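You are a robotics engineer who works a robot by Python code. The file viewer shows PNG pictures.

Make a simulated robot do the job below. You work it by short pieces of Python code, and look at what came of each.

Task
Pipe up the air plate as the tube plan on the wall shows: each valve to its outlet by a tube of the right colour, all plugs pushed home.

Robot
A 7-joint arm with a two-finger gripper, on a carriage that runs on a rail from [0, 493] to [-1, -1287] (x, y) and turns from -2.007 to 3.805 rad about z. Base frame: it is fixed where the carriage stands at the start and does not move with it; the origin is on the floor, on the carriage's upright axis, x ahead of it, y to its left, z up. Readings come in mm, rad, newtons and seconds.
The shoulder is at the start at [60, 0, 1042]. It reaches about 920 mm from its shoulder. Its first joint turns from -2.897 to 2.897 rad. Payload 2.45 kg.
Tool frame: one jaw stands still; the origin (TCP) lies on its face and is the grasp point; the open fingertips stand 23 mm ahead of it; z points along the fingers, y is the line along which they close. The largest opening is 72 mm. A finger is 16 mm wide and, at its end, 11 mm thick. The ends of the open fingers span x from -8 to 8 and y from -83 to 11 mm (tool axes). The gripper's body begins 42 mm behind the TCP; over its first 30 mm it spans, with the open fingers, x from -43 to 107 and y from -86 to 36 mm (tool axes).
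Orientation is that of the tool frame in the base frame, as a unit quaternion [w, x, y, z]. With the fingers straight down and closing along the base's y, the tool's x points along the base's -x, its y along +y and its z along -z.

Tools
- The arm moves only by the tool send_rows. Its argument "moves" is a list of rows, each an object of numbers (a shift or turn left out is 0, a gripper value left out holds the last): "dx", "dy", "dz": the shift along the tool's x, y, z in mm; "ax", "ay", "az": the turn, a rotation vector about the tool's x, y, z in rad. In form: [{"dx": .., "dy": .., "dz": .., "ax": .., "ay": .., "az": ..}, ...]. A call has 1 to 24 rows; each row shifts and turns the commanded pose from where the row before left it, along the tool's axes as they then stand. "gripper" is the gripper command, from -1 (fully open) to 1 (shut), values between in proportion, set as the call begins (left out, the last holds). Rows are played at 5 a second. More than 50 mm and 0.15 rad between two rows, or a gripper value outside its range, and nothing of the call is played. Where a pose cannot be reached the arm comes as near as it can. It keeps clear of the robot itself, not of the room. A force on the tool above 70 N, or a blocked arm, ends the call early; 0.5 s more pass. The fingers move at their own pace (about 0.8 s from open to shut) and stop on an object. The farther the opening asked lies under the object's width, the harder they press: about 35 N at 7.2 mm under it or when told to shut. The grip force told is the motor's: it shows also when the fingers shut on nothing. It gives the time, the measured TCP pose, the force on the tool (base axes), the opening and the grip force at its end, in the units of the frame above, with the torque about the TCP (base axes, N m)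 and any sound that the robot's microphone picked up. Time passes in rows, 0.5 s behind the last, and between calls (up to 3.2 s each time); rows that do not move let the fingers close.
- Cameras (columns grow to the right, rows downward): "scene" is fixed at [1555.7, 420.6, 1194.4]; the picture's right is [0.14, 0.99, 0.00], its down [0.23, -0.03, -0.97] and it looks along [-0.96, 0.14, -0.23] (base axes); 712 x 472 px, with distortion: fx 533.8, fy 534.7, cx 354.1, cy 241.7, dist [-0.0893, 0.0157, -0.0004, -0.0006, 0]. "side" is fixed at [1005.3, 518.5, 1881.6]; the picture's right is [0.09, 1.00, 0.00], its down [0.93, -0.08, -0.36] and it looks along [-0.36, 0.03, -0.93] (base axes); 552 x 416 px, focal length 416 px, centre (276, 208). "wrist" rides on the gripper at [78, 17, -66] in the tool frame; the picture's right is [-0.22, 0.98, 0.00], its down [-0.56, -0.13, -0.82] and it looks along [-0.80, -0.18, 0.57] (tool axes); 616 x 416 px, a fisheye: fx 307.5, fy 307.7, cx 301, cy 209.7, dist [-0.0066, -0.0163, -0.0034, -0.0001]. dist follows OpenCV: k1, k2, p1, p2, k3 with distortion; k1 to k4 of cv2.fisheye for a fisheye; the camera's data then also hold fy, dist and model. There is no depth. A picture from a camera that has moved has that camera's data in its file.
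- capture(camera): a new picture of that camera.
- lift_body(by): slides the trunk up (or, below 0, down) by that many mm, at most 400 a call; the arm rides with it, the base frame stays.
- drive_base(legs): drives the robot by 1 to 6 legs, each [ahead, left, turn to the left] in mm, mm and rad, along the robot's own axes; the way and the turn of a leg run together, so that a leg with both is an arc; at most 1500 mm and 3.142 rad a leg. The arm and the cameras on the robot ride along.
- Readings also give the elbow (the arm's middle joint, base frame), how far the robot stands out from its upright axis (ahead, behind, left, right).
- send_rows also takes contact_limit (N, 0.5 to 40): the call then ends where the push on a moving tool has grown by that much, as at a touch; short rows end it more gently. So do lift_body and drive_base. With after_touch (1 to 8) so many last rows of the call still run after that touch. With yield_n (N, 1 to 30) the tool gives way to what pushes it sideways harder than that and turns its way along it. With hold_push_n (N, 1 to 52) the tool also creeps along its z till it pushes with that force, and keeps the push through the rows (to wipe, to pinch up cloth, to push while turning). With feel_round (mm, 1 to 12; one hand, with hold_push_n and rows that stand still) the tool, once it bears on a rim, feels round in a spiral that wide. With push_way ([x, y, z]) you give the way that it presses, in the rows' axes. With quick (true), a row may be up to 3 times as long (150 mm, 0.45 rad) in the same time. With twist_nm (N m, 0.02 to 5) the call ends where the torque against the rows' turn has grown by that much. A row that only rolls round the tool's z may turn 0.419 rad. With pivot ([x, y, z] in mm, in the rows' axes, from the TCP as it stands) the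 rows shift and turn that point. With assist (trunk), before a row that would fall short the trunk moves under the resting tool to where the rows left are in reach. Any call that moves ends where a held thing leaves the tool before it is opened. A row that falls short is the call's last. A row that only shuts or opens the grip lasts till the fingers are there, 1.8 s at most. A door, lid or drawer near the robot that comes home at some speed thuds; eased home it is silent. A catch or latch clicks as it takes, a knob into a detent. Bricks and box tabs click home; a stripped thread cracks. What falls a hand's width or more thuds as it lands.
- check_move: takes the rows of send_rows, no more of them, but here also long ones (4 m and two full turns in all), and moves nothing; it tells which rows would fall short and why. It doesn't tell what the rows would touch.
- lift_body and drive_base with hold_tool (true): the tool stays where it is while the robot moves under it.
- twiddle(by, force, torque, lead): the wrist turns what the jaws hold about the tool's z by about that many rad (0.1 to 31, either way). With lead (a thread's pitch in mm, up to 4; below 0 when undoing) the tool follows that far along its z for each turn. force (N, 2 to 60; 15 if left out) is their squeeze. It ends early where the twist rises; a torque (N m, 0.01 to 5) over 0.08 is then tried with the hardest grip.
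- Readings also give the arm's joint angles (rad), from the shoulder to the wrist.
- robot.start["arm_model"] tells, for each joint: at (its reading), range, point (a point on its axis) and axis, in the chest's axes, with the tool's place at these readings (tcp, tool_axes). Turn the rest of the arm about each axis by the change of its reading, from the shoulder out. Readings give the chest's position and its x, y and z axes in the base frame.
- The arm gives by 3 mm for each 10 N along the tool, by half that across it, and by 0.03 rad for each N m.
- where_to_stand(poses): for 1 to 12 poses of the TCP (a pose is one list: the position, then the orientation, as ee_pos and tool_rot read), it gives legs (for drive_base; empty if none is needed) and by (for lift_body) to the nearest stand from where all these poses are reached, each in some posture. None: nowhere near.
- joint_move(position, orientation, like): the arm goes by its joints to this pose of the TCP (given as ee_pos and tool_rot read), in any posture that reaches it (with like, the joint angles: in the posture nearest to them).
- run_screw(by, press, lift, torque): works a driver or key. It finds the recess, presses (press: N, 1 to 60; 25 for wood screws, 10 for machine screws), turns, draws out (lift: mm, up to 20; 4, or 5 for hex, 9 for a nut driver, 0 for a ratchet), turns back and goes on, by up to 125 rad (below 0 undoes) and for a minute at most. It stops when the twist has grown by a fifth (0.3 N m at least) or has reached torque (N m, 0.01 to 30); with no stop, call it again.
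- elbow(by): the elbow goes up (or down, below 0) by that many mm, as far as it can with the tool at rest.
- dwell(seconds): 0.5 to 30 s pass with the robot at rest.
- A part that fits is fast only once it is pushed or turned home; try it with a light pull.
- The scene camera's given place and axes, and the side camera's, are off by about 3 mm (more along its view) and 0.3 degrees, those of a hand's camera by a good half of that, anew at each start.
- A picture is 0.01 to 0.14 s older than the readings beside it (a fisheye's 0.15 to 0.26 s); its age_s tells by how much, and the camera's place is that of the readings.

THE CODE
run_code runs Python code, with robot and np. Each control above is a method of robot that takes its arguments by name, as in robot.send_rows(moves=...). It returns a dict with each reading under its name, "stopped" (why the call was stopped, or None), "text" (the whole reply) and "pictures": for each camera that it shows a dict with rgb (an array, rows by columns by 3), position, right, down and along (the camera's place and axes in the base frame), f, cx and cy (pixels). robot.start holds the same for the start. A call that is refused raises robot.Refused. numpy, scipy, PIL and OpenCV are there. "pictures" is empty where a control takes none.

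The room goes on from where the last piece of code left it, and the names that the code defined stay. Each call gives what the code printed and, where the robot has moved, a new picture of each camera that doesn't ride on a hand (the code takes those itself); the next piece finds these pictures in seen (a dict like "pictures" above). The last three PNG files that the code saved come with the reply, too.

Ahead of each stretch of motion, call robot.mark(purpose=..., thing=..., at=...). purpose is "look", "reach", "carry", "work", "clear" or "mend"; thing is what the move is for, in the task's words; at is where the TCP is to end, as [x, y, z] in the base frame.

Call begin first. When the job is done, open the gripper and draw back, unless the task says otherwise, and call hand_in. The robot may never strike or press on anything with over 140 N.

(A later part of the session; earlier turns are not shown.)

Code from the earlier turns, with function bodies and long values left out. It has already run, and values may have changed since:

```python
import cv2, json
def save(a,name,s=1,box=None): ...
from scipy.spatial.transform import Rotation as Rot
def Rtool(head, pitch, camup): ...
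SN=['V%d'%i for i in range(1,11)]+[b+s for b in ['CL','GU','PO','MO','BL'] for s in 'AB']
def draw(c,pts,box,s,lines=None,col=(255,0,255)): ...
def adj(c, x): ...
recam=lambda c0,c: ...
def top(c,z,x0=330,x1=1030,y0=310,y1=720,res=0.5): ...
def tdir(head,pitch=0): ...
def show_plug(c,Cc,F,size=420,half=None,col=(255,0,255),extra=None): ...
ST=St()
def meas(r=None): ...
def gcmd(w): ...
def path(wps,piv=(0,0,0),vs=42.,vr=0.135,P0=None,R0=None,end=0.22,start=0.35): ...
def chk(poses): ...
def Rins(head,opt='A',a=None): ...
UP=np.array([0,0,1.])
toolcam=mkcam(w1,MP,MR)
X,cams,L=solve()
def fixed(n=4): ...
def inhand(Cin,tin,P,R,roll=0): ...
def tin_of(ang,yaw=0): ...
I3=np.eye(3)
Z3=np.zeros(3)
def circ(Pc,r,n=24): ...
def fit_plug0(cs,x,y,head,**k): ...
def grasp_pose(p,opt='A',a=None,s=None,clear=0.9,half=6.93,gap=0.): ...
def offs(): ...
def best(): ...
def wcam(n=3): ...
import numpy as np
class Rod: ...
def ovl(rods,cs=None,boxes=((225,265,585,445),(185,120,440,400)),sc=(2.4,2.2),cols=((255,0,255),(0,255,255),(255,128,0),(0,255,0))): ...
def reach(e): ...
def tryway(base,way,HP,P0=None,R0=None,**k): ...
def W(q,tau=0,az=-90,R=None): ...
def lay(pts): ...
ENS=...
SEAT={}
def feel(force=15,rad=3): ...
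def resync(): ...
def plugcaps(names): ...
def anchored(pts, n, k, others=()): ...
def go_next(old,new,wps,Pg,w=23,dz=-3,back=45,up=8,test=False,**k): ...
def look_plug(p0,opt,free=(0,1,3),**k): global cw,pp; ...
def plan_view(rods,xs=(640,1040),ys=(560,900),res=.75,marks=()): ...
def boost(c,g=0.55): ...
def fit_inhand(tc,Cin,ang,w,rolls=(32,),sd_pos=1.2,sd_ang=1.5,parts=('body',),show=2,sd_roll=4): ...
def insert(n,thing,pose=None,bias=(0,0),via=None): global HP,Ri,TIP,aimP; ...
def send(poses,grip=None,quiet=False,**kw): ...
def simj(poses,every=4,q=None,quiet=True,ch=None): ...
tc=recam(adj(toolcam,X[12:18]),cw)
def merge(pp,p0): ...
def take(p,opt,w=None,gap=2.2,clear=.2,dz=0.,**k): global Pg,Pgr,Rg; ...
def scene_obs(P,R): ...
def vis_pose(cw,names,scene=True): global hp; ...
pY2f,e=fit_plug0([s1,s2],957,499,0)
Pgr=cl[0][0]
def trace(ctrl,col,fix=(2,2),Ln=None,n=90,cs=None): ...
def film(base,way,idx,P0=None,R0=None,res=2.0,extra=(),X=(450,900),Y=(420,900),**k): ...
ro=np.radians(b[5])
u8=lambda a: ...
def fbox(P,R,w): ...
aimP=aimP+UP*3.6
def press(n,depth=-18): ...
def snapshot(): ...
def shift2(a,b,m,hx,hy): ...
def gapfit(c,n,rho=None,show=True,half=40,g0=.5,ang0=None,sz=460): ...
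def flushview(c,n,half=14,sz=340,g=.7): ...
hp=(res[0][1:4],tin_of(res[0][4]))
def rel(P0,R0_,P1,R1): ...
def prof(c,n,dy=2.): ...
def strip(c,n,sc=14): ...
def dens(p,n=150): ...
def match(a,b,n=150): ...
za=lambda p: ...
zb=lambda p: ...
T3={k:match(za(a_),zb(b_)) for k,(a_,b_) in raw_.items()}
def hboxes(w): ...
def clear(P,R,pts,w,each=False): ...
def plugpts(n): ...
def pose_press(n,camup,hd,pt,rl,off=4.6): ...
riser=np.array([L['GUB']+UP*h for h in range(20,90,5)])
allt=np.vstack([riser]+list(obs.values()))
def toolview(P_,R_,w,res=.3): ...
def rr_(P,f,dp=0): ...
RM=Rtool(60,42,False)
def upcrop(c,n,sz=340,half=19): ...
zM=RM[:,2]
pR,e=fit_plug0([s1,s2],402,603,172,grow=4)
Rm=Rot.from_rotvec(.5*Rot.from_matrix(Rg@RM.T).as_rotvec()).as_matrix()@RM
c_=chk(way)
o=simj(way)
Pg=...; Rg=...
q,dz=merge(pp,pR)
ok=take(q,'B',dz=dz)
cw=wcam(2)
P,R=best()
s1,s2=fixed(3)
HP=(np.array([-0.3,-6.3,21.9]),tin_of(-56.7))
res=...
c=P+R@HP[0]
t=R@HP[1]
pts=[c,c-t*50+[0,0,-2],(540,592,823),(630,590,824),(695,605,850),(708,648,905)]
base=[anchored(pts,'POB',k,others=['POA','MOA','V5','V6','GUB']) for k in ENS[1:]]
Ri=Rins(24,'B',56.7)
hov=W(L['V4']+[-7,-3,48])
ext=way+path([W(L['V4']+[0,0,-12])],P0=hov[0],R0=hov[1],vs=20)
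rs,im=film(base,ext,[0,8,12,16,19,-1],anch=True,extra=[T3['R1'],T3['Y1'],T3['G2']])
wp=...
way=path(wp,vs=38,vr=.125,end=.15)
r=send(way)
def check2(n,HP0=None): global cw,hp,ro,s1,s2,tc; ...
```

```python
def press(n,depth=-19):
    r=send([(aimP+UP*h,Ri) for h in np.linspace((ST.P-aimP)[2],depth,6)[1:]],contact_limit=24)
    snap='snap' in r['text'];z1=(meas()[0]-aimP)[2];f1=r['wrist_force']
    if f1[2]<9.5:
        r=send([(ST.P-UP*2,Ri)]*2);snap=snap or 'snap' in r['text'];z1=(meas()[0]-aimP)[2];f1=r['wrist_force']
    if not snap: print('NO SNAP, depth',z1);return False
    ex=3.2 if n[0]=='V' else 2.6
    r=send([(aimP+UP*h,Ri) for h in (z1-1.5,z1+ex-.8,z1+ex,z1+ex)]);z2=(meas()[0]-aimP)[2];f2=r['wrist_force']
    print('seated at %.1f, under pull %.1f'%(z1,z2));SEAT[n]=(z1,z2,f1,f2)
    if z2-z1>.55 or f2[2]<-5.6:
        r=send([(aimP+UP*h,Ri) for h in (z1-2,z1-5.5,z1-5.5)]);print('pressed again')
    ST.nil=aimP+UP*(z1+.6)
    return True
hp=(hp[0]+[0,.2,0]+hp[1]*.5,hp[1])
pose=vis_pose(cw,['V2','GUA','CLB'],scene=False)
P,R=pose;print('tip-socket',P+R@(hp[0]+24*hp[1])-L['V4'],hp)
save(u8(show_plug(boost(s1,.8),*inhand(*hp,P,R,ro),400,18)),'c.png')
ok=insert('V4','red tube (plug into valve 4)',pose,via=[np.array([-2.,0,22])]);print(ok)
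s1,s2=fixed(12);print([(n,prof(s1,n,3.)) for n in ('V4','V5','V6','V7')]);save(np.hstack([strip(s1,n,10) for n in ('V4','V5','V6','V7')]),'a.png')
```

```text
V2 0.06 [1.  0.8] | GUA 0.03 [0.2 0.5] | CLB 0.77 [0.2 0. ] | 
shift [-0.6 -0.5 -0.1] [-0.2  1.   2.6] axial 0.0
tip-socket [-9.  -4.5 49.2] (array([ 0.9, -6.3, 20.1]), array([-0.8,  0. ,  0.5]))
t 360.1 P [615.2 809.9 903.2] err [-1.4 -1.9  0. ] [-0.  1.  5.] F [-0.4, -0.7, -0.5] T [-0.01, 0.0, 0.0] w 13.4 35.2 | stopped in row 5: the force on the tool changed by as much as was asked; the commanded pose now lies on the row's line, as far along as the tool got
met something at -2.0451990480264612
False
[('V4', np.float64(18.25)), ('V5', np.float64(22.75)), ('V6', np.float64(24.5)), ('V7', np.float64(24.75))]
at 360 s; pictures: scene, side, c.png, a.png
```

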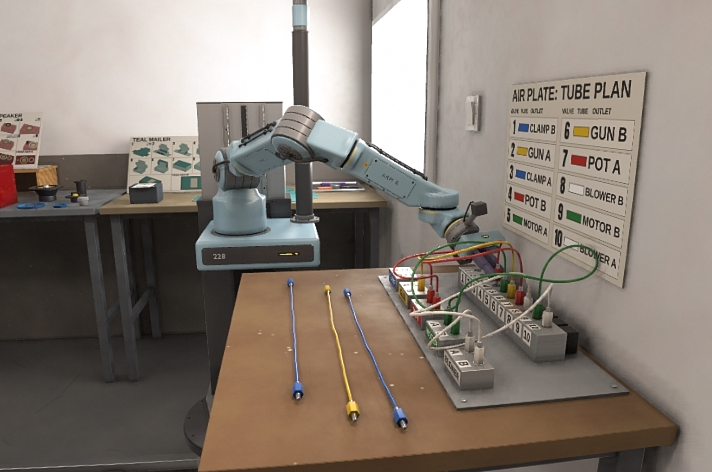

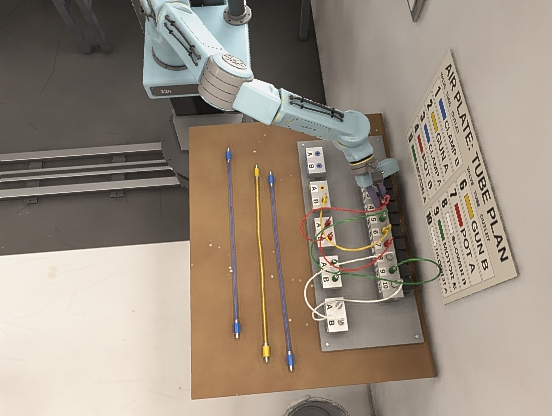

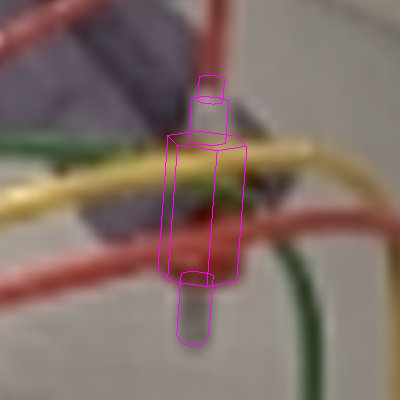

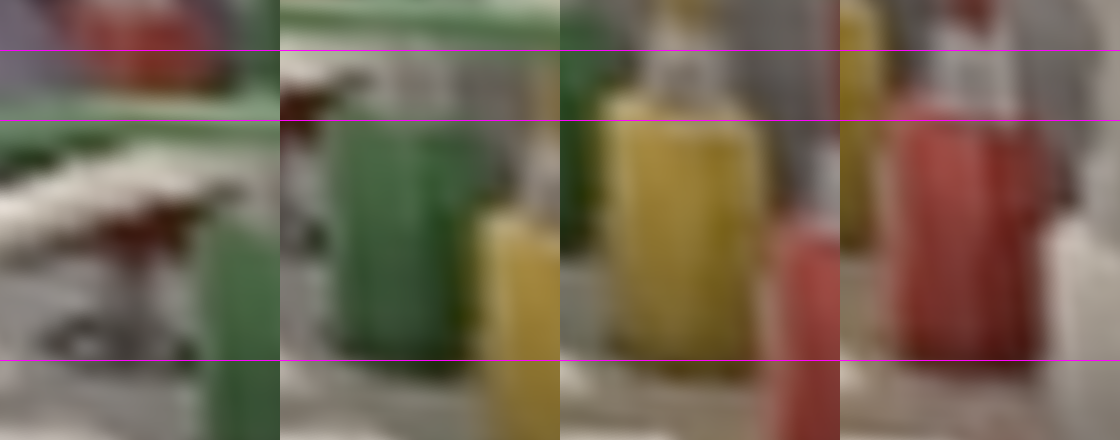

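```python
hp0=hp;check2('V4',hp);hp=hp0
pose=vis_pose(cw,['V3','V2','GUA'],scene=False)
P,R=pose;print('tip-socket',P+R@(hp[0]+24*hp[1])-L['V4'])
```

```text
[[-461.9    1.6   -6.3   19.3  -57.4   32.6   -0.4   -1. ]
 [-461.8    1.5   -6.4   19.4  -57.4   32.4   -0.3   -0.8]]
off [-1.1 -1.6  0.3] tip-socket [-0.2 -0.3  0. ] axis [-0.2  0.1] shoulder below fingers 1.8
V3 0.76 [0.5 0. ] | V2 2.81 [-3.5  3. ] | GUA 0.05 [ 0.2 -1. ] | 
shift [-0.2  0.4 -0.2] [ 1.3 -0.1 -1.4] axial 0.0
tip-socket [ 0.   0.4 -1.2]
at 360 s; pictures: a.png
```

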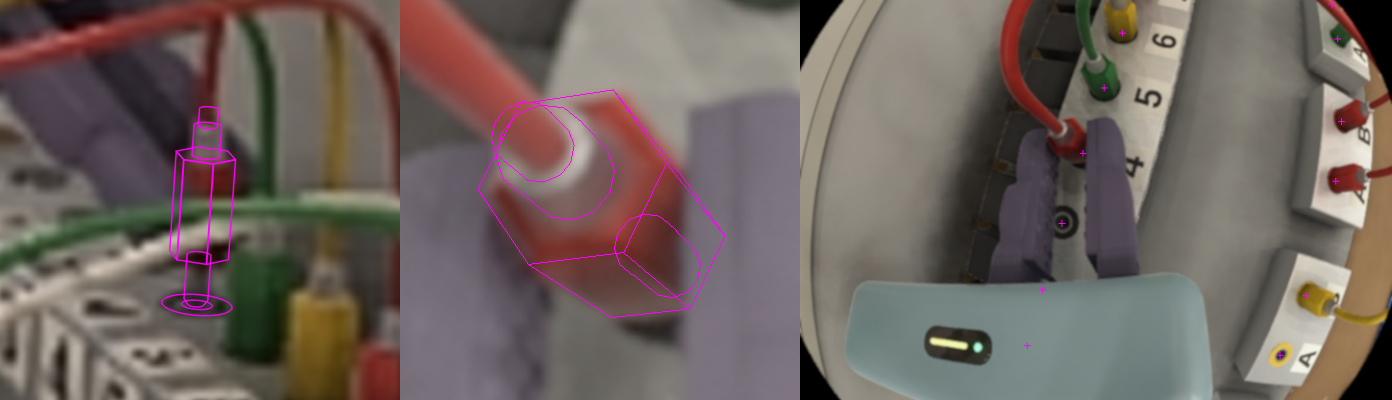

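```python
r=feel(force=14,rad=2.5);print(r['text'][-400:])
s1,s2=fixed(12);save(np.hstack([strip(s1,n,10) for n in ('V4','V5','V6','V7')]),'a.png')
```

```text
t 363.9 P [615.7 809.  893.1] err [ -0.9  -2.8 -10.1] [ 26. -26.   7.] F [-1.0, 0.4, 2.7] T [0.0, 0.0, 0.01] w 13.4 35.2 | mean force: [-0.26, -0.34, 5.87] / the tool went since the first touch: [-0.5, -0.7, -6.2] / heard: snap / stopped in row 3: it sank and bears again, or is held from two sides; the commanded pose is now the measured one
moved [  0.5  -0.9 -10.1] depth [ -0.9  -2.8 -12.1]
ouch: [-0.5, -0.7, -6.2]
trunk travel left (down, up): [-527.0, 63.0]
robot x, y, heading: [1.2, 301.6, -0.012]
stands out: [639.0, 228.0, 571.0, 1799.0]
chest position: [0.3, 301.1, 1043.3]
chest axes: [[1.0, -0.0054, 0.0001], [0.0054, 1.0, 0.0001], [-0.0001, -0.0001, 1.0]]
heard: snap
stopped in row 3: it sank and bears again, or is held from two sides; the commanded pose is now the measured one
at 364 s; pictures: scene, side, a.png
```

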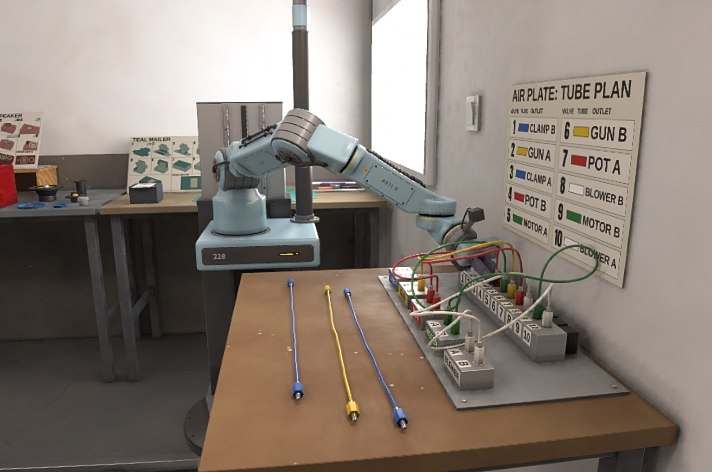

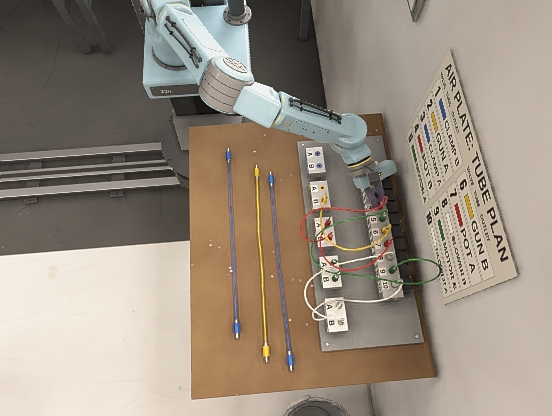

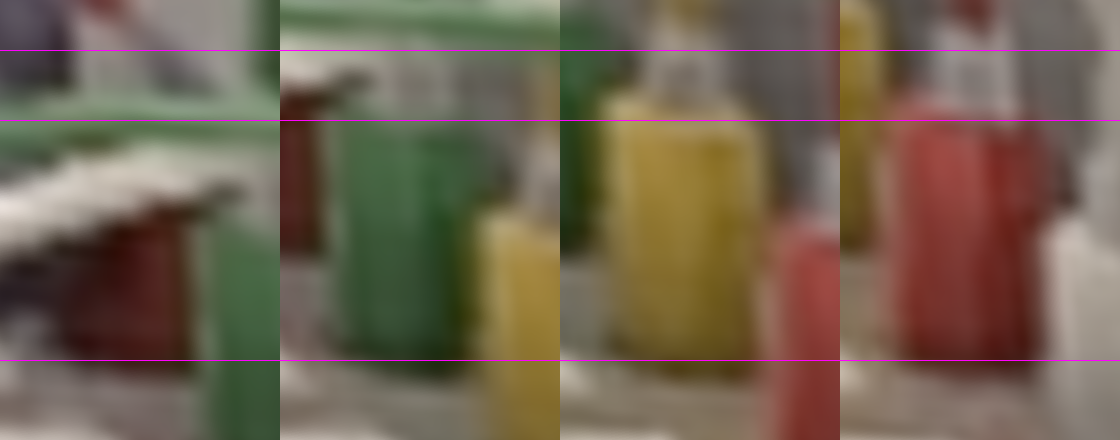

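```python
resync();z1=meas()[0][2];P_=ST.P.copy();R_=ST.R
r=send([(P_+UP*h,R_) for h in (2,3.2,3.2)]);z2=meas()[0][2];print(z1,z2)
SEAT['V4']=(z1,z2,r['wrist_force'])
s1,s2=fixed(12);save(np.hstack([strip(s1,n,10) for n in ('V4','V5')]),'a.png')
save(top(s2,826),'b.png')
```

```text
t 364.5 P [615.9 809.1 893.3] err [ 1.1 -0.8 -2.2] [-4.  7. -4.] F [-3.0, 0.2, -4.9] T [-0.05, 0.16, 0.05] w 13.6 34.9 | 
893.1 893.3
at 365 s; pictures: scene, side, a.png, b.png
```

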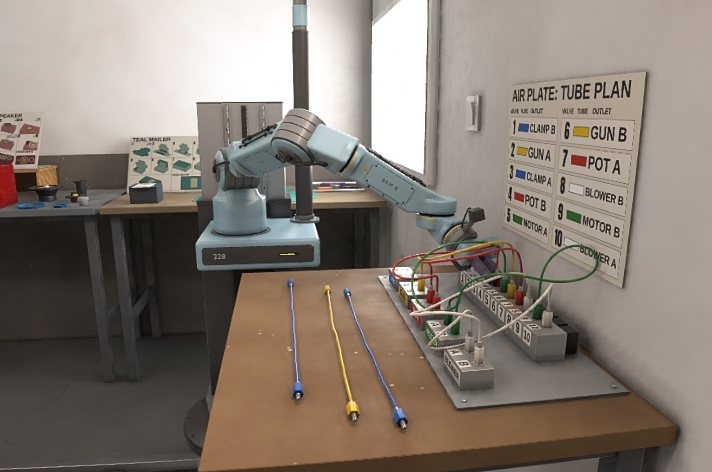

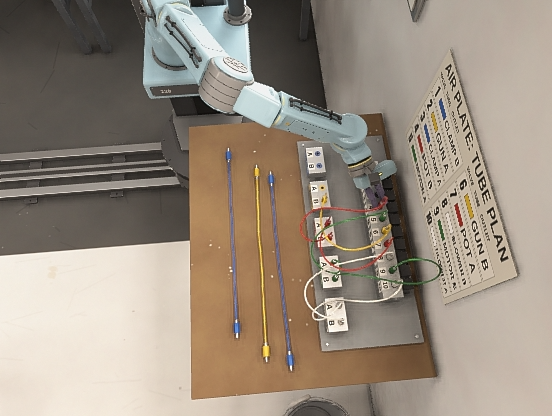

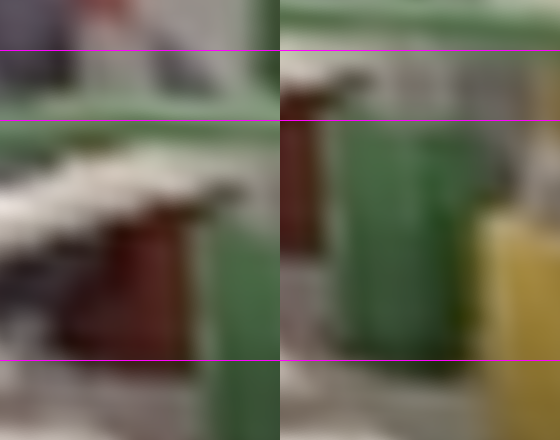

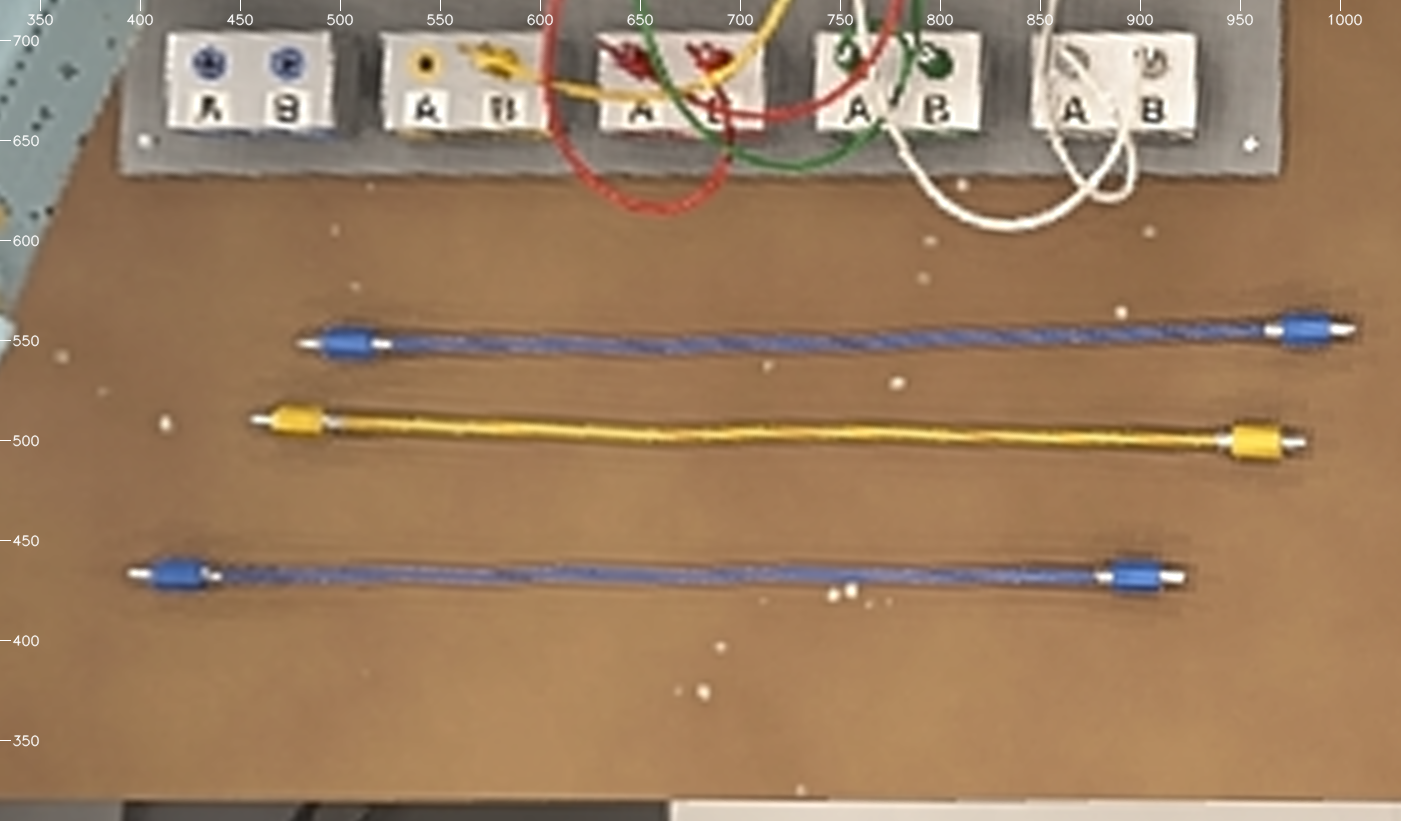

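```python
HP=(np.array([-0.3,-6.3,21.7]),tin_of(-56.7));TIP=HP[0]+24*HP[1]
pY2,e=fit_plug0([s1,s2],481,509,179);pB2,e=fit_plug0([s1,s2],505,548,180);pB1,e=fit_plug0([s1,s2],420,434,180);pB2f,e=fit_plug0([s1,s2],983,555,2);pB1f,e=fit_plug0([s1,s2],898,432,0);print(pY2,pB2,pB1,pB2f,pB1f)
Ri=Rins(6,'B',56.7);Pg,Rg=grasp_pose(pY2,'B')
base=[Rod(lay([pY2[:2],(670,503),(770,504),pY2f[:2]]),**k) for k in ENS]
for b in base: b.caps=plugcaps(['POA','POB','GUB'])
hov=W(L['GUA']+[-5,-1,40])
def var(m,pm,hm,t2,h2,p2,tau2,t3,h3,p3,tau3,az3):
    wp=[(Pg+UP*30,Rg),(np.array(m,float),Rtool(hm,pm,True)),W(t2,tau2,-95,R=Rtool(h2,p2,True)),W(t3,tau3,az3,R=Rtool(h3,p3,True)),hov]
    return path(wp,P0=Pg,R0=Rg,vs=46,vr=.148,end=.15)
C_={};ims=[];q0=[0.16,1.3,1.2,1.75,-1.2,1.47,-2.2]
for i,a_ in enumerate([((470,520,985),85,-12,(500,570,1040),-20,40,20,(550,650,985),-8,33,22,-130),
                       ((460,520,990),85,-12,(480,570,1065),-20,40,20,(550,650,995),-8,33,25,-135),
                       ((480,520,970),85,-12,(515,570,1015),-20,38,22,(555,650,965),-8,33,25,-135),
                       ((455,520,990),85,-12,(470,570,1085),-20,40,20,(550,645,1005),-8,33,25,-135)]):
    w_=var(*a_);C_[i]=w_;print(a_,len(w_));o=simj(w_,q=q0)
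    ext=w_+path([W(L['GUA']+[0,0,-12])],P0=hov[0],R0=hov[1],vs=20)
    rs=tryway(base,ext,HP,P0=Pg,R0=Rg);ims.append(plan_view([r_.x for r_ in rs],xs=(470,900),ys=(380,760),res=1.23))
save(np.hstack(ims),'a.png')
```

```text
[481.7 509.2 826.2 179.3   0.    0. ] [504.6 548.7 826.2 177.6   0.    0. ] [420.2 432.6 826.2 179.8   0.    0. ] [982.2 555.4 826.2   1.2   0.    0. ] [897.5 431.7 826.2  -0.5   0.    0. ]
((470, 520, 985), 85, -12, (500, 570, 1040), -20, 40, 20, (550, 650, 985), -8, 33, 22, -130) 20
elbow ymax 437 zmin 1136, mast 238, reach 418..573, step 0.22, qmin [-0.4  0.5  0.7  1.6 -2.7  1.2 -2.6] qmax [ 0.3  1.3  1.3  2.2 -1.2  1.7 -0.8]
25 rows; 771 492 z824 h24 p0 r594/625 | 791 500 z824 h11 p0 r612/646 | 812 505 z823 h-8 p1 r645/681
((460, 520, 990), 85, -12, (480, 570, 1065), -20, 40, 20, (550, 650, 995), -8, 33, 25, -135) 21
elbow ymax 441 zmin 1136, mast 236, reach 412..573, step 0.24, qmin [-0.4  0.5  0.7  1.6 -2.7  1.2 -2.6] qmax [ 0.3  1.3  1.3  2.2 -1.2  1.7 -0.8]
26 rows; 720 491 z824 h29 p0 r548/576 | 753 501 z824 h10 p0 r576/611 | 769 506 z823 h-4 p1 r601/637
((480, 520, 970), 85, -12, (515, 570, 1015), -20, 38, 22, (555, 650, 965), -8, 33, 25, -135) 21
elbow ymax 446 zmin 1136, mast 237, reach 414..573, step 0.20, qmin [-0.4  0.6  0.6  1.6 -2.8  1.2 -2.6] qmax [ 0.3  1.3  1.2  2.2 -1.2  1.7 -0.7]
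26 rows; 816 492 z824 h16 p0 r634/668 | 823 501 z824 h0 p0 r647/683 | 844 504 z823 h-9 p1 r675/711
((455, 520, 990), 85, -12, (470, 570, 1085), -20, 40, 20, (550, 645, 1005), -8, 33, 25, -135) 21
elbow ymax 437 zmin 1136, mast 237, reach 413..573, step 0.26, qmin [-0.4  0.4  0.7  1.6 -2.7  1.2 -2.6] qmax [ 0.4  1.3  1.4  2.2 -1.2  1.7 -0.8]
26 rows; 690 493 z824 h22 p0 r515/546 | 724 502 z824 h8 p0 r549/584 | 738 506 z823 h-2 p1 r570/605
at 365 s; pictures: a.png
```

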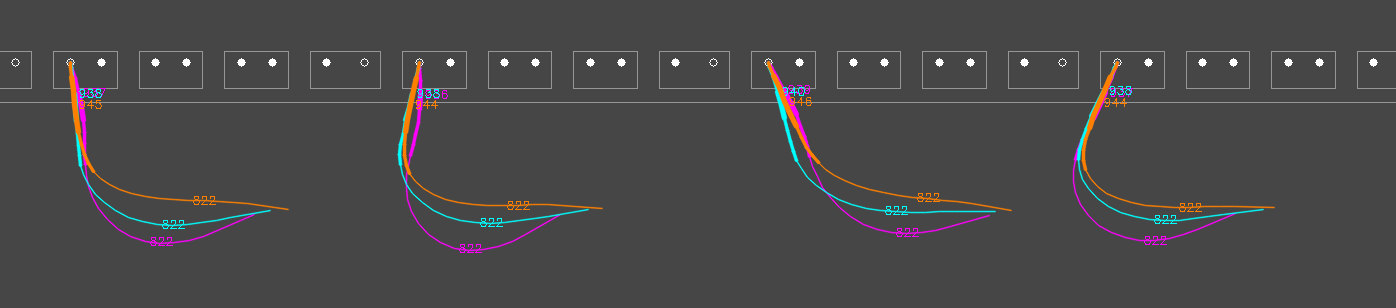

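```python
xR2=lay([L['POB']+UP*30,(703,678,912),(715,640,918),(690,608,925),(650,620,940),(645,680,958),(645,750,962),(640,810,950),L['V4']+UP*40])
C_={};ims=[]
for i,a_ in enumerate([((475,520,975),85,-12,(505,575,1025),-18,45,15,(540,660,965),-5,35,12,-100),
                       ((475,520,975),85,-12,(505,575,1020),-18,45,15,(545,660,960),-5,34,16,-115),
                       ((475,520,975),85,-12,(500,590,1020),-15,48,10,(535,675,960),-2,36,6,-90),
                       ((480,530,965),85,-10,(510,610,1005),-10,50,8,(540,680,950),0,36,5,-90)]):
    w_=var(*a_);C_[i]=w_;print(a_,len(w_));o=simj(w_,q=q0)
    ext=w_+path([W(L['GUA']+[0,0,-12])],P0=hov[0],R0=hov[1],vs=20)
    rs=tryway(base,ext,HP,P0=Pg,R0=Rg);ims.append(plan_view([r_.x for r_ in rs]+[xR2],xs=(470,900),ys=(380,760),res=1.23))
    PgB,RgB=grasp_pose(pB2,'B');print('   clear of hand at B2',[round(min(clear(PgB+UP*h,RgB,dens(r_.x,100),22) for h in (0,20,40,70))) for r_ in rs])
save(np.hstack(ims),'a.png')
```

```text
((475, 520, 975), 85, -12, (505, 575, 1025), -18, 45, 15, (540, 660, 965), -5, 35, 12, -100) 18
elbow ymax 433 zmin 1136, mast 243, reach 434..573, step 0.20, qmin [-0.3  0.6  0.7  1.6 -2.5  1.2 -2.6] qmax [ 0.3  1.3  1.3  2.1 -1.2  1.7 -1. ]
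23 rows; 832 467 z824 h-75 p0 r793/800 | 814 502 z824 h5 p0 r636/672 | 837 506 z823 h-16 p1 r679/714
   clear of hand at B2 [57, -3, 58]
((475, 520, 975), 85, -12, (505, 575, 1020), -18, 45, 15, (545, 660, 960), -5, 34, 16, -115) 19
elbow ymax 434 zmin 1135, mast 242, reach 432..573, step 0.22, qmin [-0.3  0.6  0.7  1.6 -2.6  1.2 -2.6] qmax [ 0.3  1.3  1.3  2.1 -1.2  1.7 -0.9]
24 rows; 830 486 z824 h10 p0 r645/680 | 819 503 z824 h2 p0 r642/678 | 840 506 z823 h-12 p1 r676/712
   clear of hand at B2 [2, -1, 7]
((475, 520, 975), 85, -12, (500, 590, 1020), -15, 48, 10, (535, 675, 960), -2, 36, 6, -90) 17
elbow ymax 431 zmin 1136, mast 243, reach 447..573, step 0.17, qmin [-0.3  0.6  0.7  1.6 -2.5  1.2 -2.6] qmax [ 0.3  1.3  1.3  2.1 -1.2  1.7 -1.2]
22 rows; 818 494 z824 h-78 p0 r799/803 | 816 508 z824 h-22 p0 r670/703 | 838 510 z823 h-25 p1 r695/728
   clear of hand at B2 [58, 58, 58]
((480, 530, 965), 85, -10, (510, 610, 1005), -10, 50, 8, (540, 680, 950), 0, 36, 5, -90) 16
elbow ymax 430 zmin 1136, mast 244, reach 461..573, step 0.19, qmin [-0.3  0.7  0.7  1.6 -2.5  1.2 -2.6] qmax [ 0.3  1.3  1.2  2.  -1.2  1.7 -1.2]
21 rows; 847 493 z824 h-64 p0 r789/802 | 838 512 z824 h-21 p0 r690/724 | 856 513 z823 h-26 p1 r716/748
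   clear of hand at B2 [58, 58, 58]
at 365 s; pictures: a.png
```

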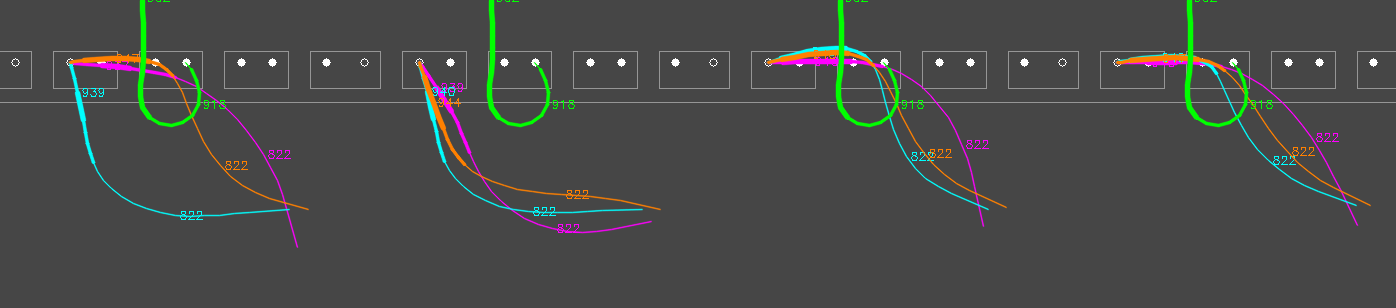

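```python
Pg,Rg=grasp_pose(pY2,'B',gap=2.2)
wps=[(np.array([525,750,975.]),Rtool(16,52,True)),(np.array([495,610,965.]),Rtool(5,92,True)),(Pg+UP*40,Rg)]
go_next('red tube','yellow tube (near plug)',wps,Pg,test=True)
r=go_next('red tube','yellow tube (near plug)',wps,Pg,w=22,dz=-2.6)
s1,s2=fixed(12);Pg,Rg=look_plug(pY2,'B',free=(0,1,3,5),grow=4)
save(np.hstack([strip(s1,n,10) for n in ('V4','V5','GUB')]),'b.png')
```

```text
16 every row is in reach
elbow ymax 456 zmin 1152, mast 248, reach 547..596, step 0.22, qmin [-0.3  1.   0.9  1.5 -2.7  1.1 -2.6] qmax [ 0.3  1.3  1.2  1.7 -1.2  1.7 -1.5]
16 every row is in reach
t 369.1 P [495.3 499.3 884.9] err [ 1.3 -0.6  0.3] [-0.  1. -2.] F [-0.3, 0.7, 0.1] T [-0.05, -0.01, 0.0] w 22.5 0.1 | 
[0.264, 1.271, 1.157, 1.581, -1.225, 1.73, -2.625] [447.8, 229.5, 1149.0]
plug [483.4 506.7 826.2 178.2   0.   -0.8] 0.98 off [-0.  -0.2 -0.3]
at 369 s; pictures: scene, side, a.png, b.png
```

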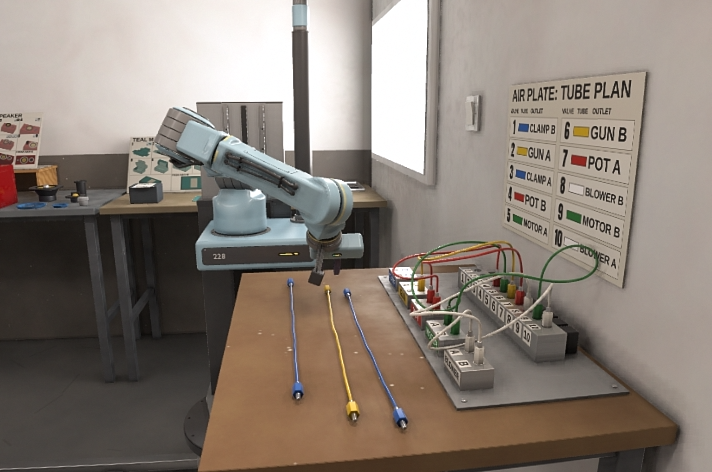

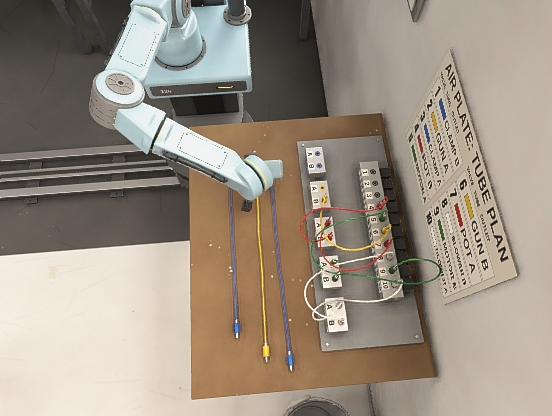

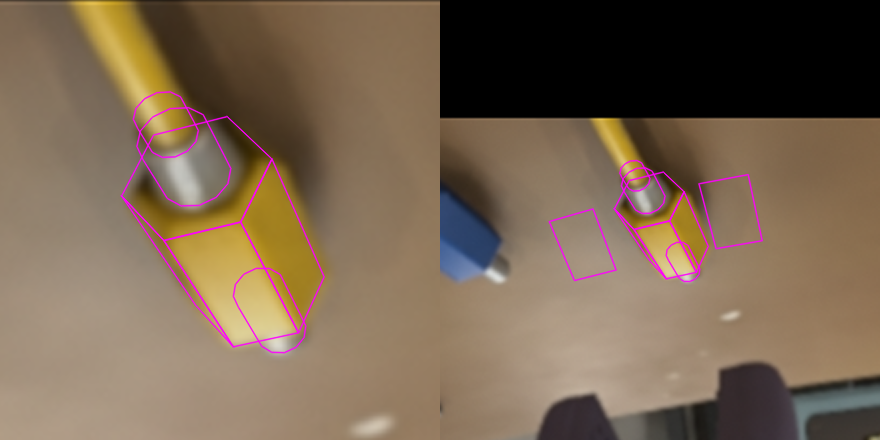

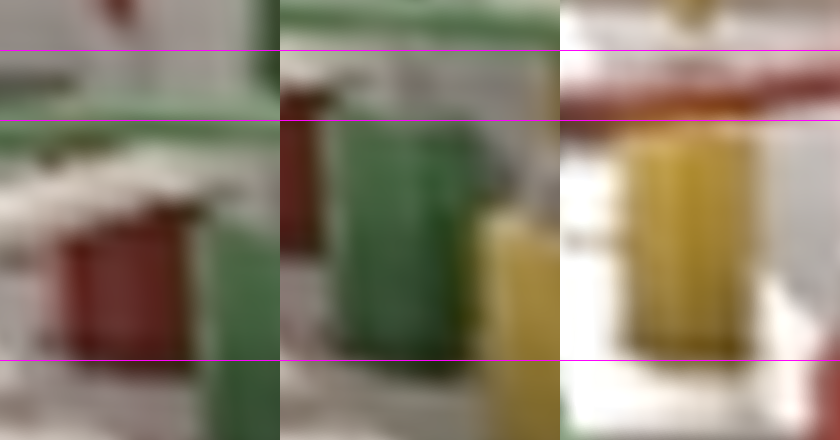

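```python
q,dz=merge(pp,pY2);q[:3]-=tdir(q[3])*1.0;print(q,dz)
ok=take(q,'B',dz=dz);print(ok,ST.r['joint angles'])
cw=wcam(2);P,R=best()
res=fit_inhand(recam(adj(toolcam,X[12:18]),cw),HP[0],-56.7,ST.r['gripper_width']-.8,rolls=(31,),parts=('body','fer'),show=2)
save(u8(show_plug(boost(cw),*inhand(res[0][1:4],tin_of(res[0][4]),P,R,np.radians(res[0][5])),440,60)),'a.png')
Pg=Pgr
way=var((478,520,972),85,-12,(512,570,1022),-20,38,22,(555,650,968),-8,33,24,-133);print(len(way),chk(way));simj(way)
allt=np.vstack([riser,xR2,T3['Y1']]);print([round(clear(P_,R_,allt,14)) for P_,R_ in way])
ext=way+path([W(L['GUA']+[0,0,-12])],P0=hov[0],R0=hov[1],vs=20);rs=tryway(base,ext,HP)
```

```text
[483.2 506.7 826.2 178.2   0.   -0.8] -0.6312086411196017
t 370.4 P [494.4 497.8 843.5] err [-0.5  0.4 -0. ] [-0.  3.  2.] F [0.6, -0.4, 1.4] T [0.06, -0.04, -0.03] w 22.5 0.1 | 
t 371.2 P [495.3 500.3 844.2] err [0.4 0.9 0.3] [1. 3. 1.] F [-0.1, 0.0, 0.9] T [0.02, 0.0, -0.01] w 12.9 35.0 | mean force: [0.16, -0.02, 0.65]
True [0.257, 1.346, 1.131, 1.567, -1.262, 1.676, -2.594]
[[-494.5    0.    -6.3   20.3  -56.3   29.    -1.    -1. ]
 [-494.2   -0.    -6.3   20.4  -56.2   29.3   -1.    -1. ]]
21 every row is in reach
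elbow ymax 439 zmin 1130, mast 239, reach 414..572, step 0.20, qmin [-0.4  0.6  0.7  1.6 -2.8  1.2 -2.6] qmax [ 0.3  1.3  1.3  2.2 -1.2  1.7 -0.8]
[107, 102, 114, 119, 124, 132, 141, 155, 170, 171, 172, 170, 162, 137, 103, 66, 46, 38, 37, 37, 37]
26 rows; 804 492 z824 h18 p0 r623/656 | 813 500 z824 h3 p0 r636/672 | 835 504 z823 h-8 p1 r666/702
at 371 s; pictures: scene, side, a.png
```

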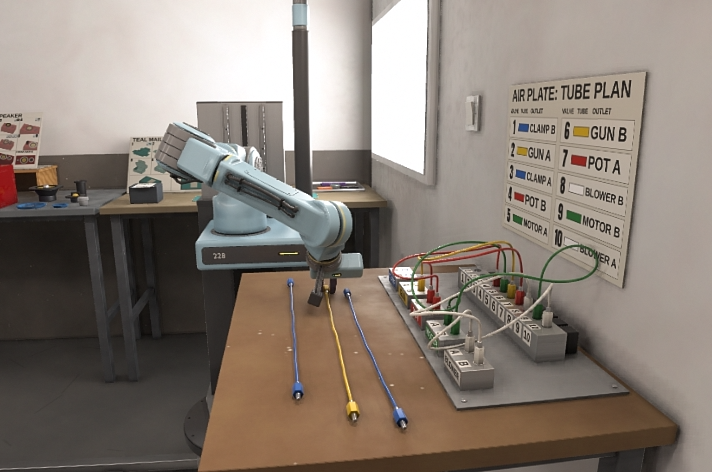

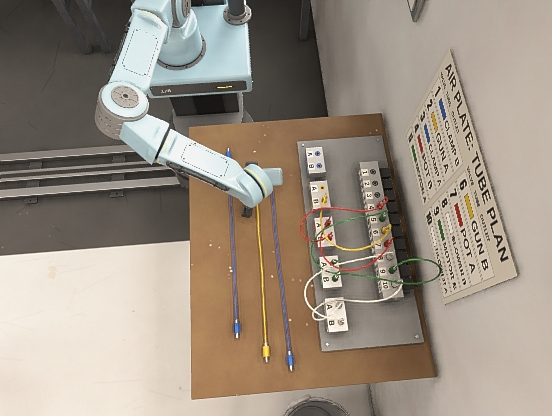

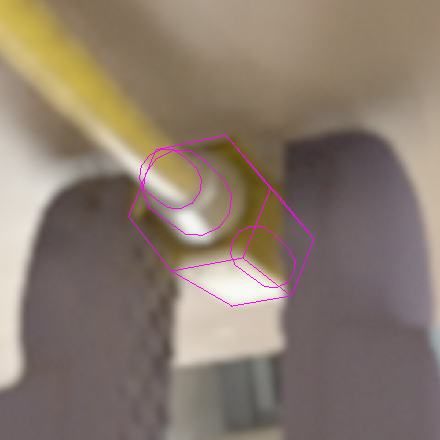

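```python
robot.mark(purpose='carry',thing='yellow tube (plug to GUN A)',at=[float(v) for v in hov[0]])
r=send(way);print(r['joint angles'],r['elbow'])
check2('GUA');save(ovl([],boxes=((250,200,560,440),(210,130,410,380)),sc=(2.5,2.4)),'b.png')
```

```text
t 375.7 P [533.4 673.3 930.7] err [-0.1 -1.1 -0.9] [0. 2. 0.] F [0.2, -0.8, 0.0] T [0.03, -0.01, -0.03] w 12.9 35.3 | 
[-0.379, 0.888, 0.651, 1.936, -2.496, 1.271, -1.096] [364.6, 445.8, 1275.9]
[[-541.5    0.9   -6.2   20.4  -57.4   31.7   -0.4   -1.7]
 [-541.5    0.9   -6.2   20.4  -57.4   32.2   -0.4   -1.7]]
off [-0.6  0.4 -1.5] tip-socket [-6.2 -0.8 40.6] axis [-0.8 -0.1] shoulder below fingers 2.9
at 376 s; pictures: scene, side, a.png, b.png
```

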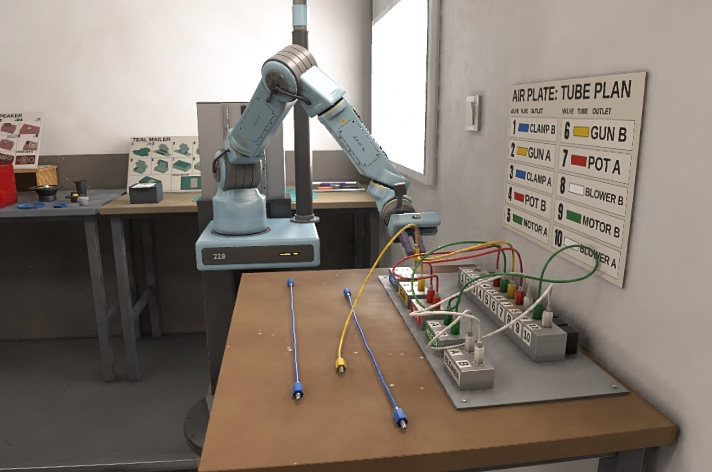

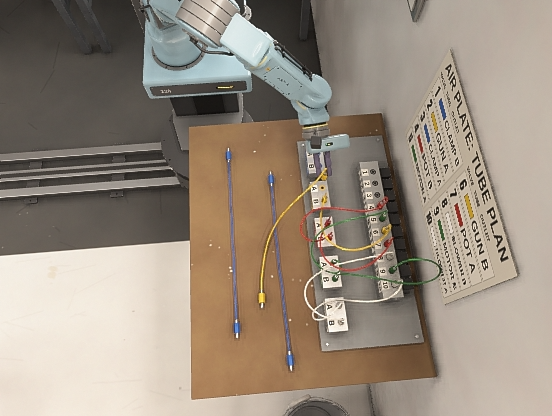

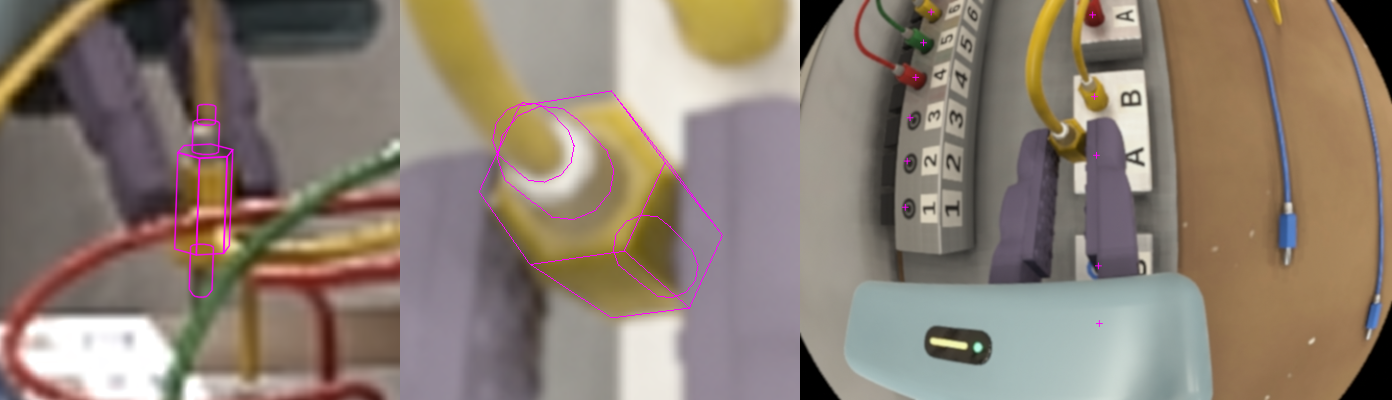

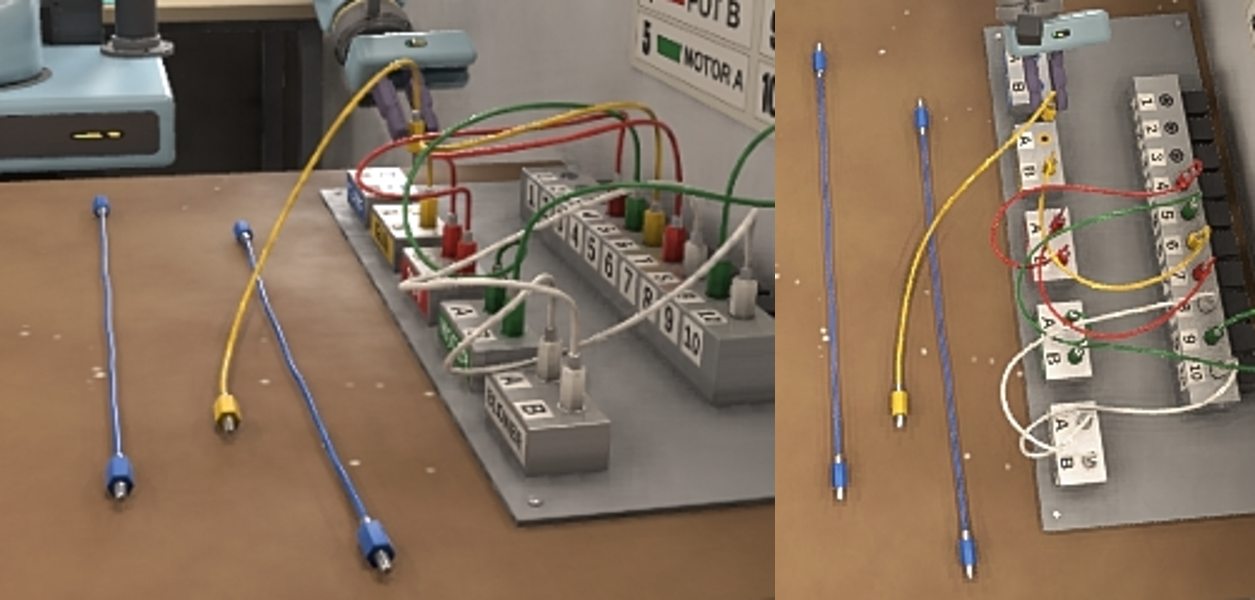

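```python
hp=(hp[0]+[0,.1,0]+hp[1]*1.0,tin_of(-57.0))
pose=vis_pose(cw,['V1','V2','V3'],scene=False)
P,R=pose;print('tip-socket',P+R@(hp[0]+24*hp[1])-L['GUA'],hp)
save(u8(show_plug(boost(s1,.8),*inhand(*hp,P,R,ro),400,18)),'c.png')
```

```text
V1 0.14 [-1.5 -3.5] | V2 0.24 [-2.2 -4. ] | V3 1.55 [-1.  -3.5] | 
shift [0.9 0.9 1.2] [ 5.8 -2.  -2.9] axial 0.0
tip-socket [-5.   0.2 40.8] (array([ 0.1, -6.1, 21. ]), array([-0.8,  0. ,  0.5]))
at 376 s; pictures: c.png
```

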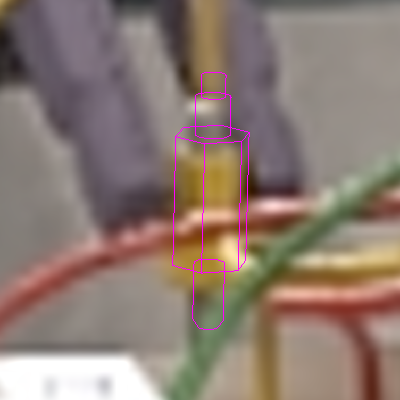

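```python
def vis_manual(cw,names,pose,dy,dz):
    global scene_obs
    C=inhand(*hp,*pose,ro)[0]+np.array(s1['right'])*dy+UP*dz;keep=scene_obs
    scene_obs=lambda P,R:(C,np.array([dy,dz]))
    try: return vis_pose(cw,names,scene=True)
    finally: scene_obs=keep
pose=vis_manual(cw,['V1','V2'],pose,-1.1,-1.8)
P,R=pose;print('tip-socket',P+R@(hp[0]+24*hp[1])-L['GUA'],hp)
ok=insert('GUA','yellow tube (plug into GUN A)',pose,via=[np.array([-2.,0,18])]);print(ok)
s1,s2=fixed(12);save(np.hstack([strip(s1,n,10) for n in ('GUA','GUB')]),'a.png');save(top(s2,826),'b.png')
```

```text
V1 0.14 [-1.5 -3.5] | V2 0.24 [-2.2 -4. ] | scene [-1.1 -1.8]
shift [0.8 0.3 1.3] [ 7.7 -2.1 -3.4] axial 1.6
tip-socket [-5.2 -0.4 39.4] (array([-1.2, -6.1, 21.8]), array([-0.8,  0. ,  0.5]))
t 378.3 P [540.2 673.7 886.9] err [ 1.7 -1.3 -0.6] [ 2. -2. -1.] F [0.7, -0.7, 2.9] T [-0.02, -0.08, -0.02] w 12.9 34.8 | 
t 379.7 P [539.8 675.8 879.7] err [1.3 0.8 6.6] [  7. -12.  -1.] F [-1.3, -0.8, 19.5] T [0.1, -0.17, 0.01] w 12.9 35.0 | heard: snap
t 380.6 P [540.3 676.  880.1] err [ 1.8  1.  -2.2] [-1.  3. -0.] F [-2.0, -0.5, -3.4] T [-0.03, 0.13, 0.02] w 12.9 35.3 | 
seated at -12.4, under pull -12.0
True
at 381 s; pictures: scene, side, c.png, a.png, b.png
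```

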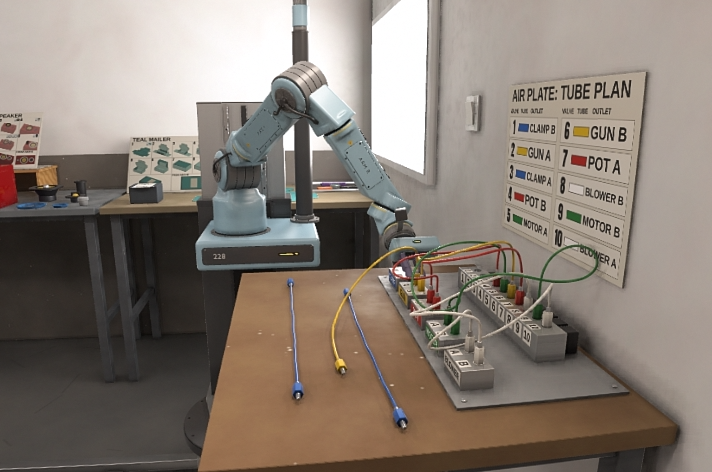

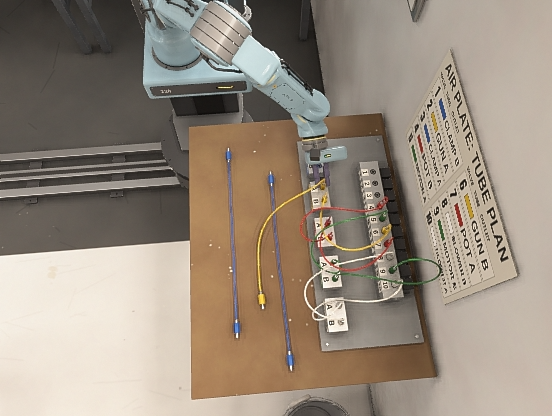

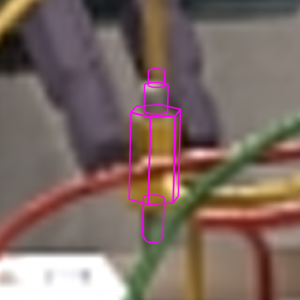

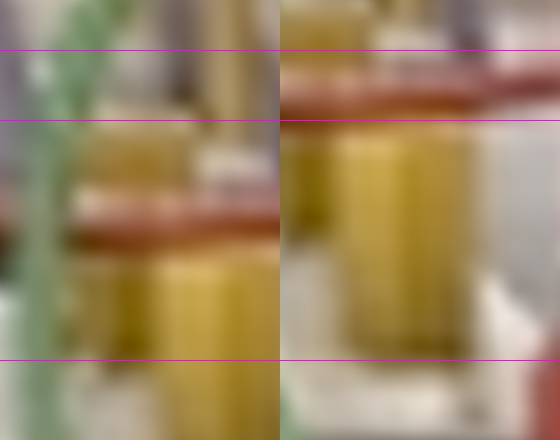

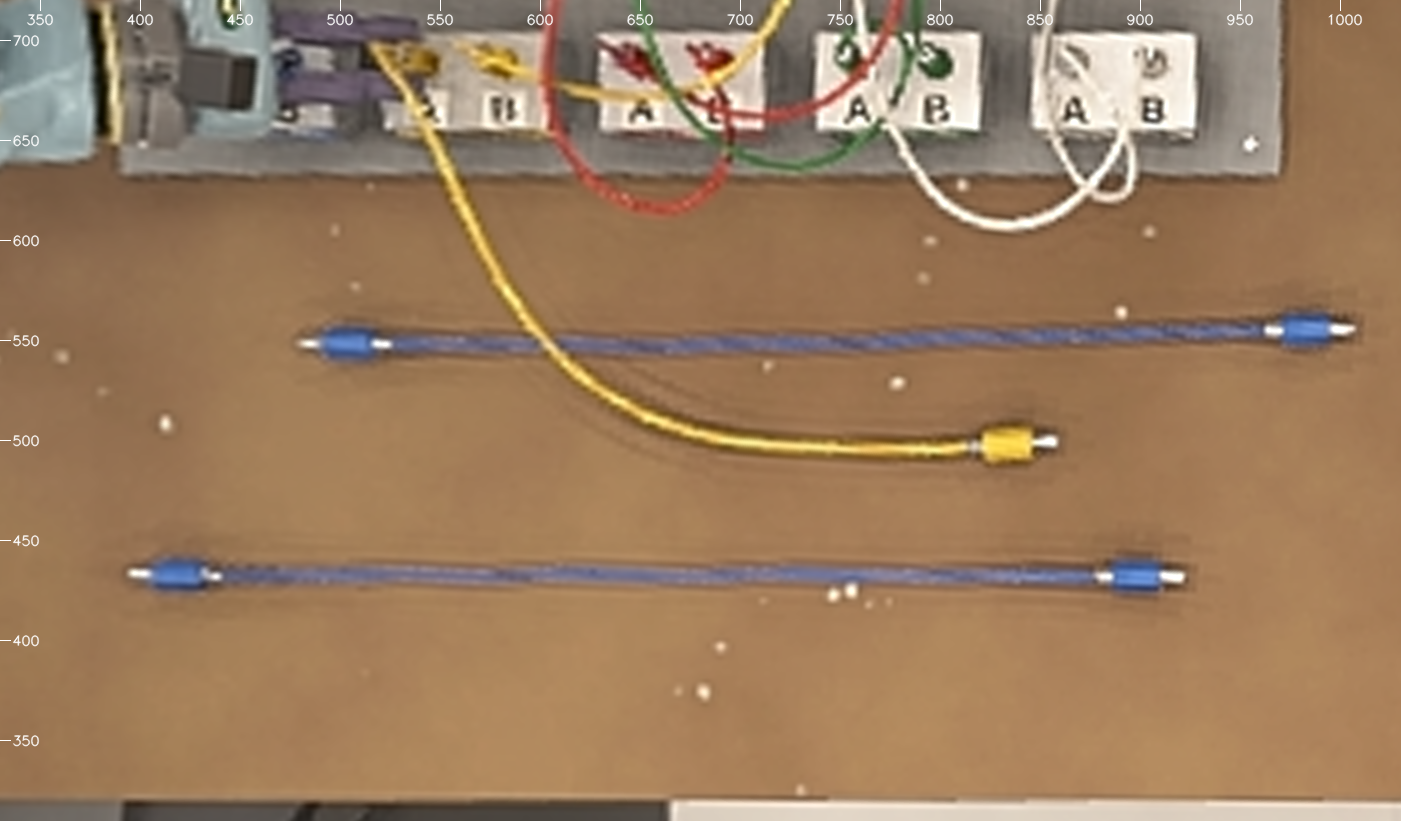

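```python
pY2f,e=fit_plug0([s1,s2],834,498,3);print(pY2f,reach(pY2f));t=tdir(pY2f[3])
xY2,cY2=trace([L['GUA']+UP*12,L['GUA']+UP*45,(570,660,945),(595,605,935),(615,555,880),(650,515,840),(720,499,824),pY2f[:3]-t*45-UP*2,pY2f[:3]],'y',Ln=477)
print(cY2.round())
save(ovl([xY2],boxes=((300,220,470,390),(230,160,350,330)),sc=(3.4,3.4)),'a.png')
Pg,Rg=grasp_pose(pB2,'B',gap=2.2)
for h in (0,20,40,70,100): print(h,clear(Pg+UP*h,Rg,xY2,22,True))
```

```text
[834.  498.1 826.2   3.9   0.    0. ] [654.2 690.2]
y len 479 zmax 941
[[556. 684. 867.]
 [556. 684. 900.]
 [588. 658. 940.]
 [603. 606. 926.]
 [618. 556. 888.]
 [648. 515. 839.]
 [719. 495. 823.]
 [789. 495. 824.]
 [834. 498. 826.]]
0 [37.  68.2 -4.6 19.3 73.7 68.2  8.7]
20 [29.  72.3  0.7 28.1 71.7 61.9 22.2]
40 [23.2 80.3 13.4 37.1 73.2 59.8 36.1]
70 [32.9 95.  34.2 55.8 82.3 66.2 57.5]
100 [ 48.5 111.   55.5  79.3  96.3  80.4  80.3]
at 381 s; pictures: a.png
```

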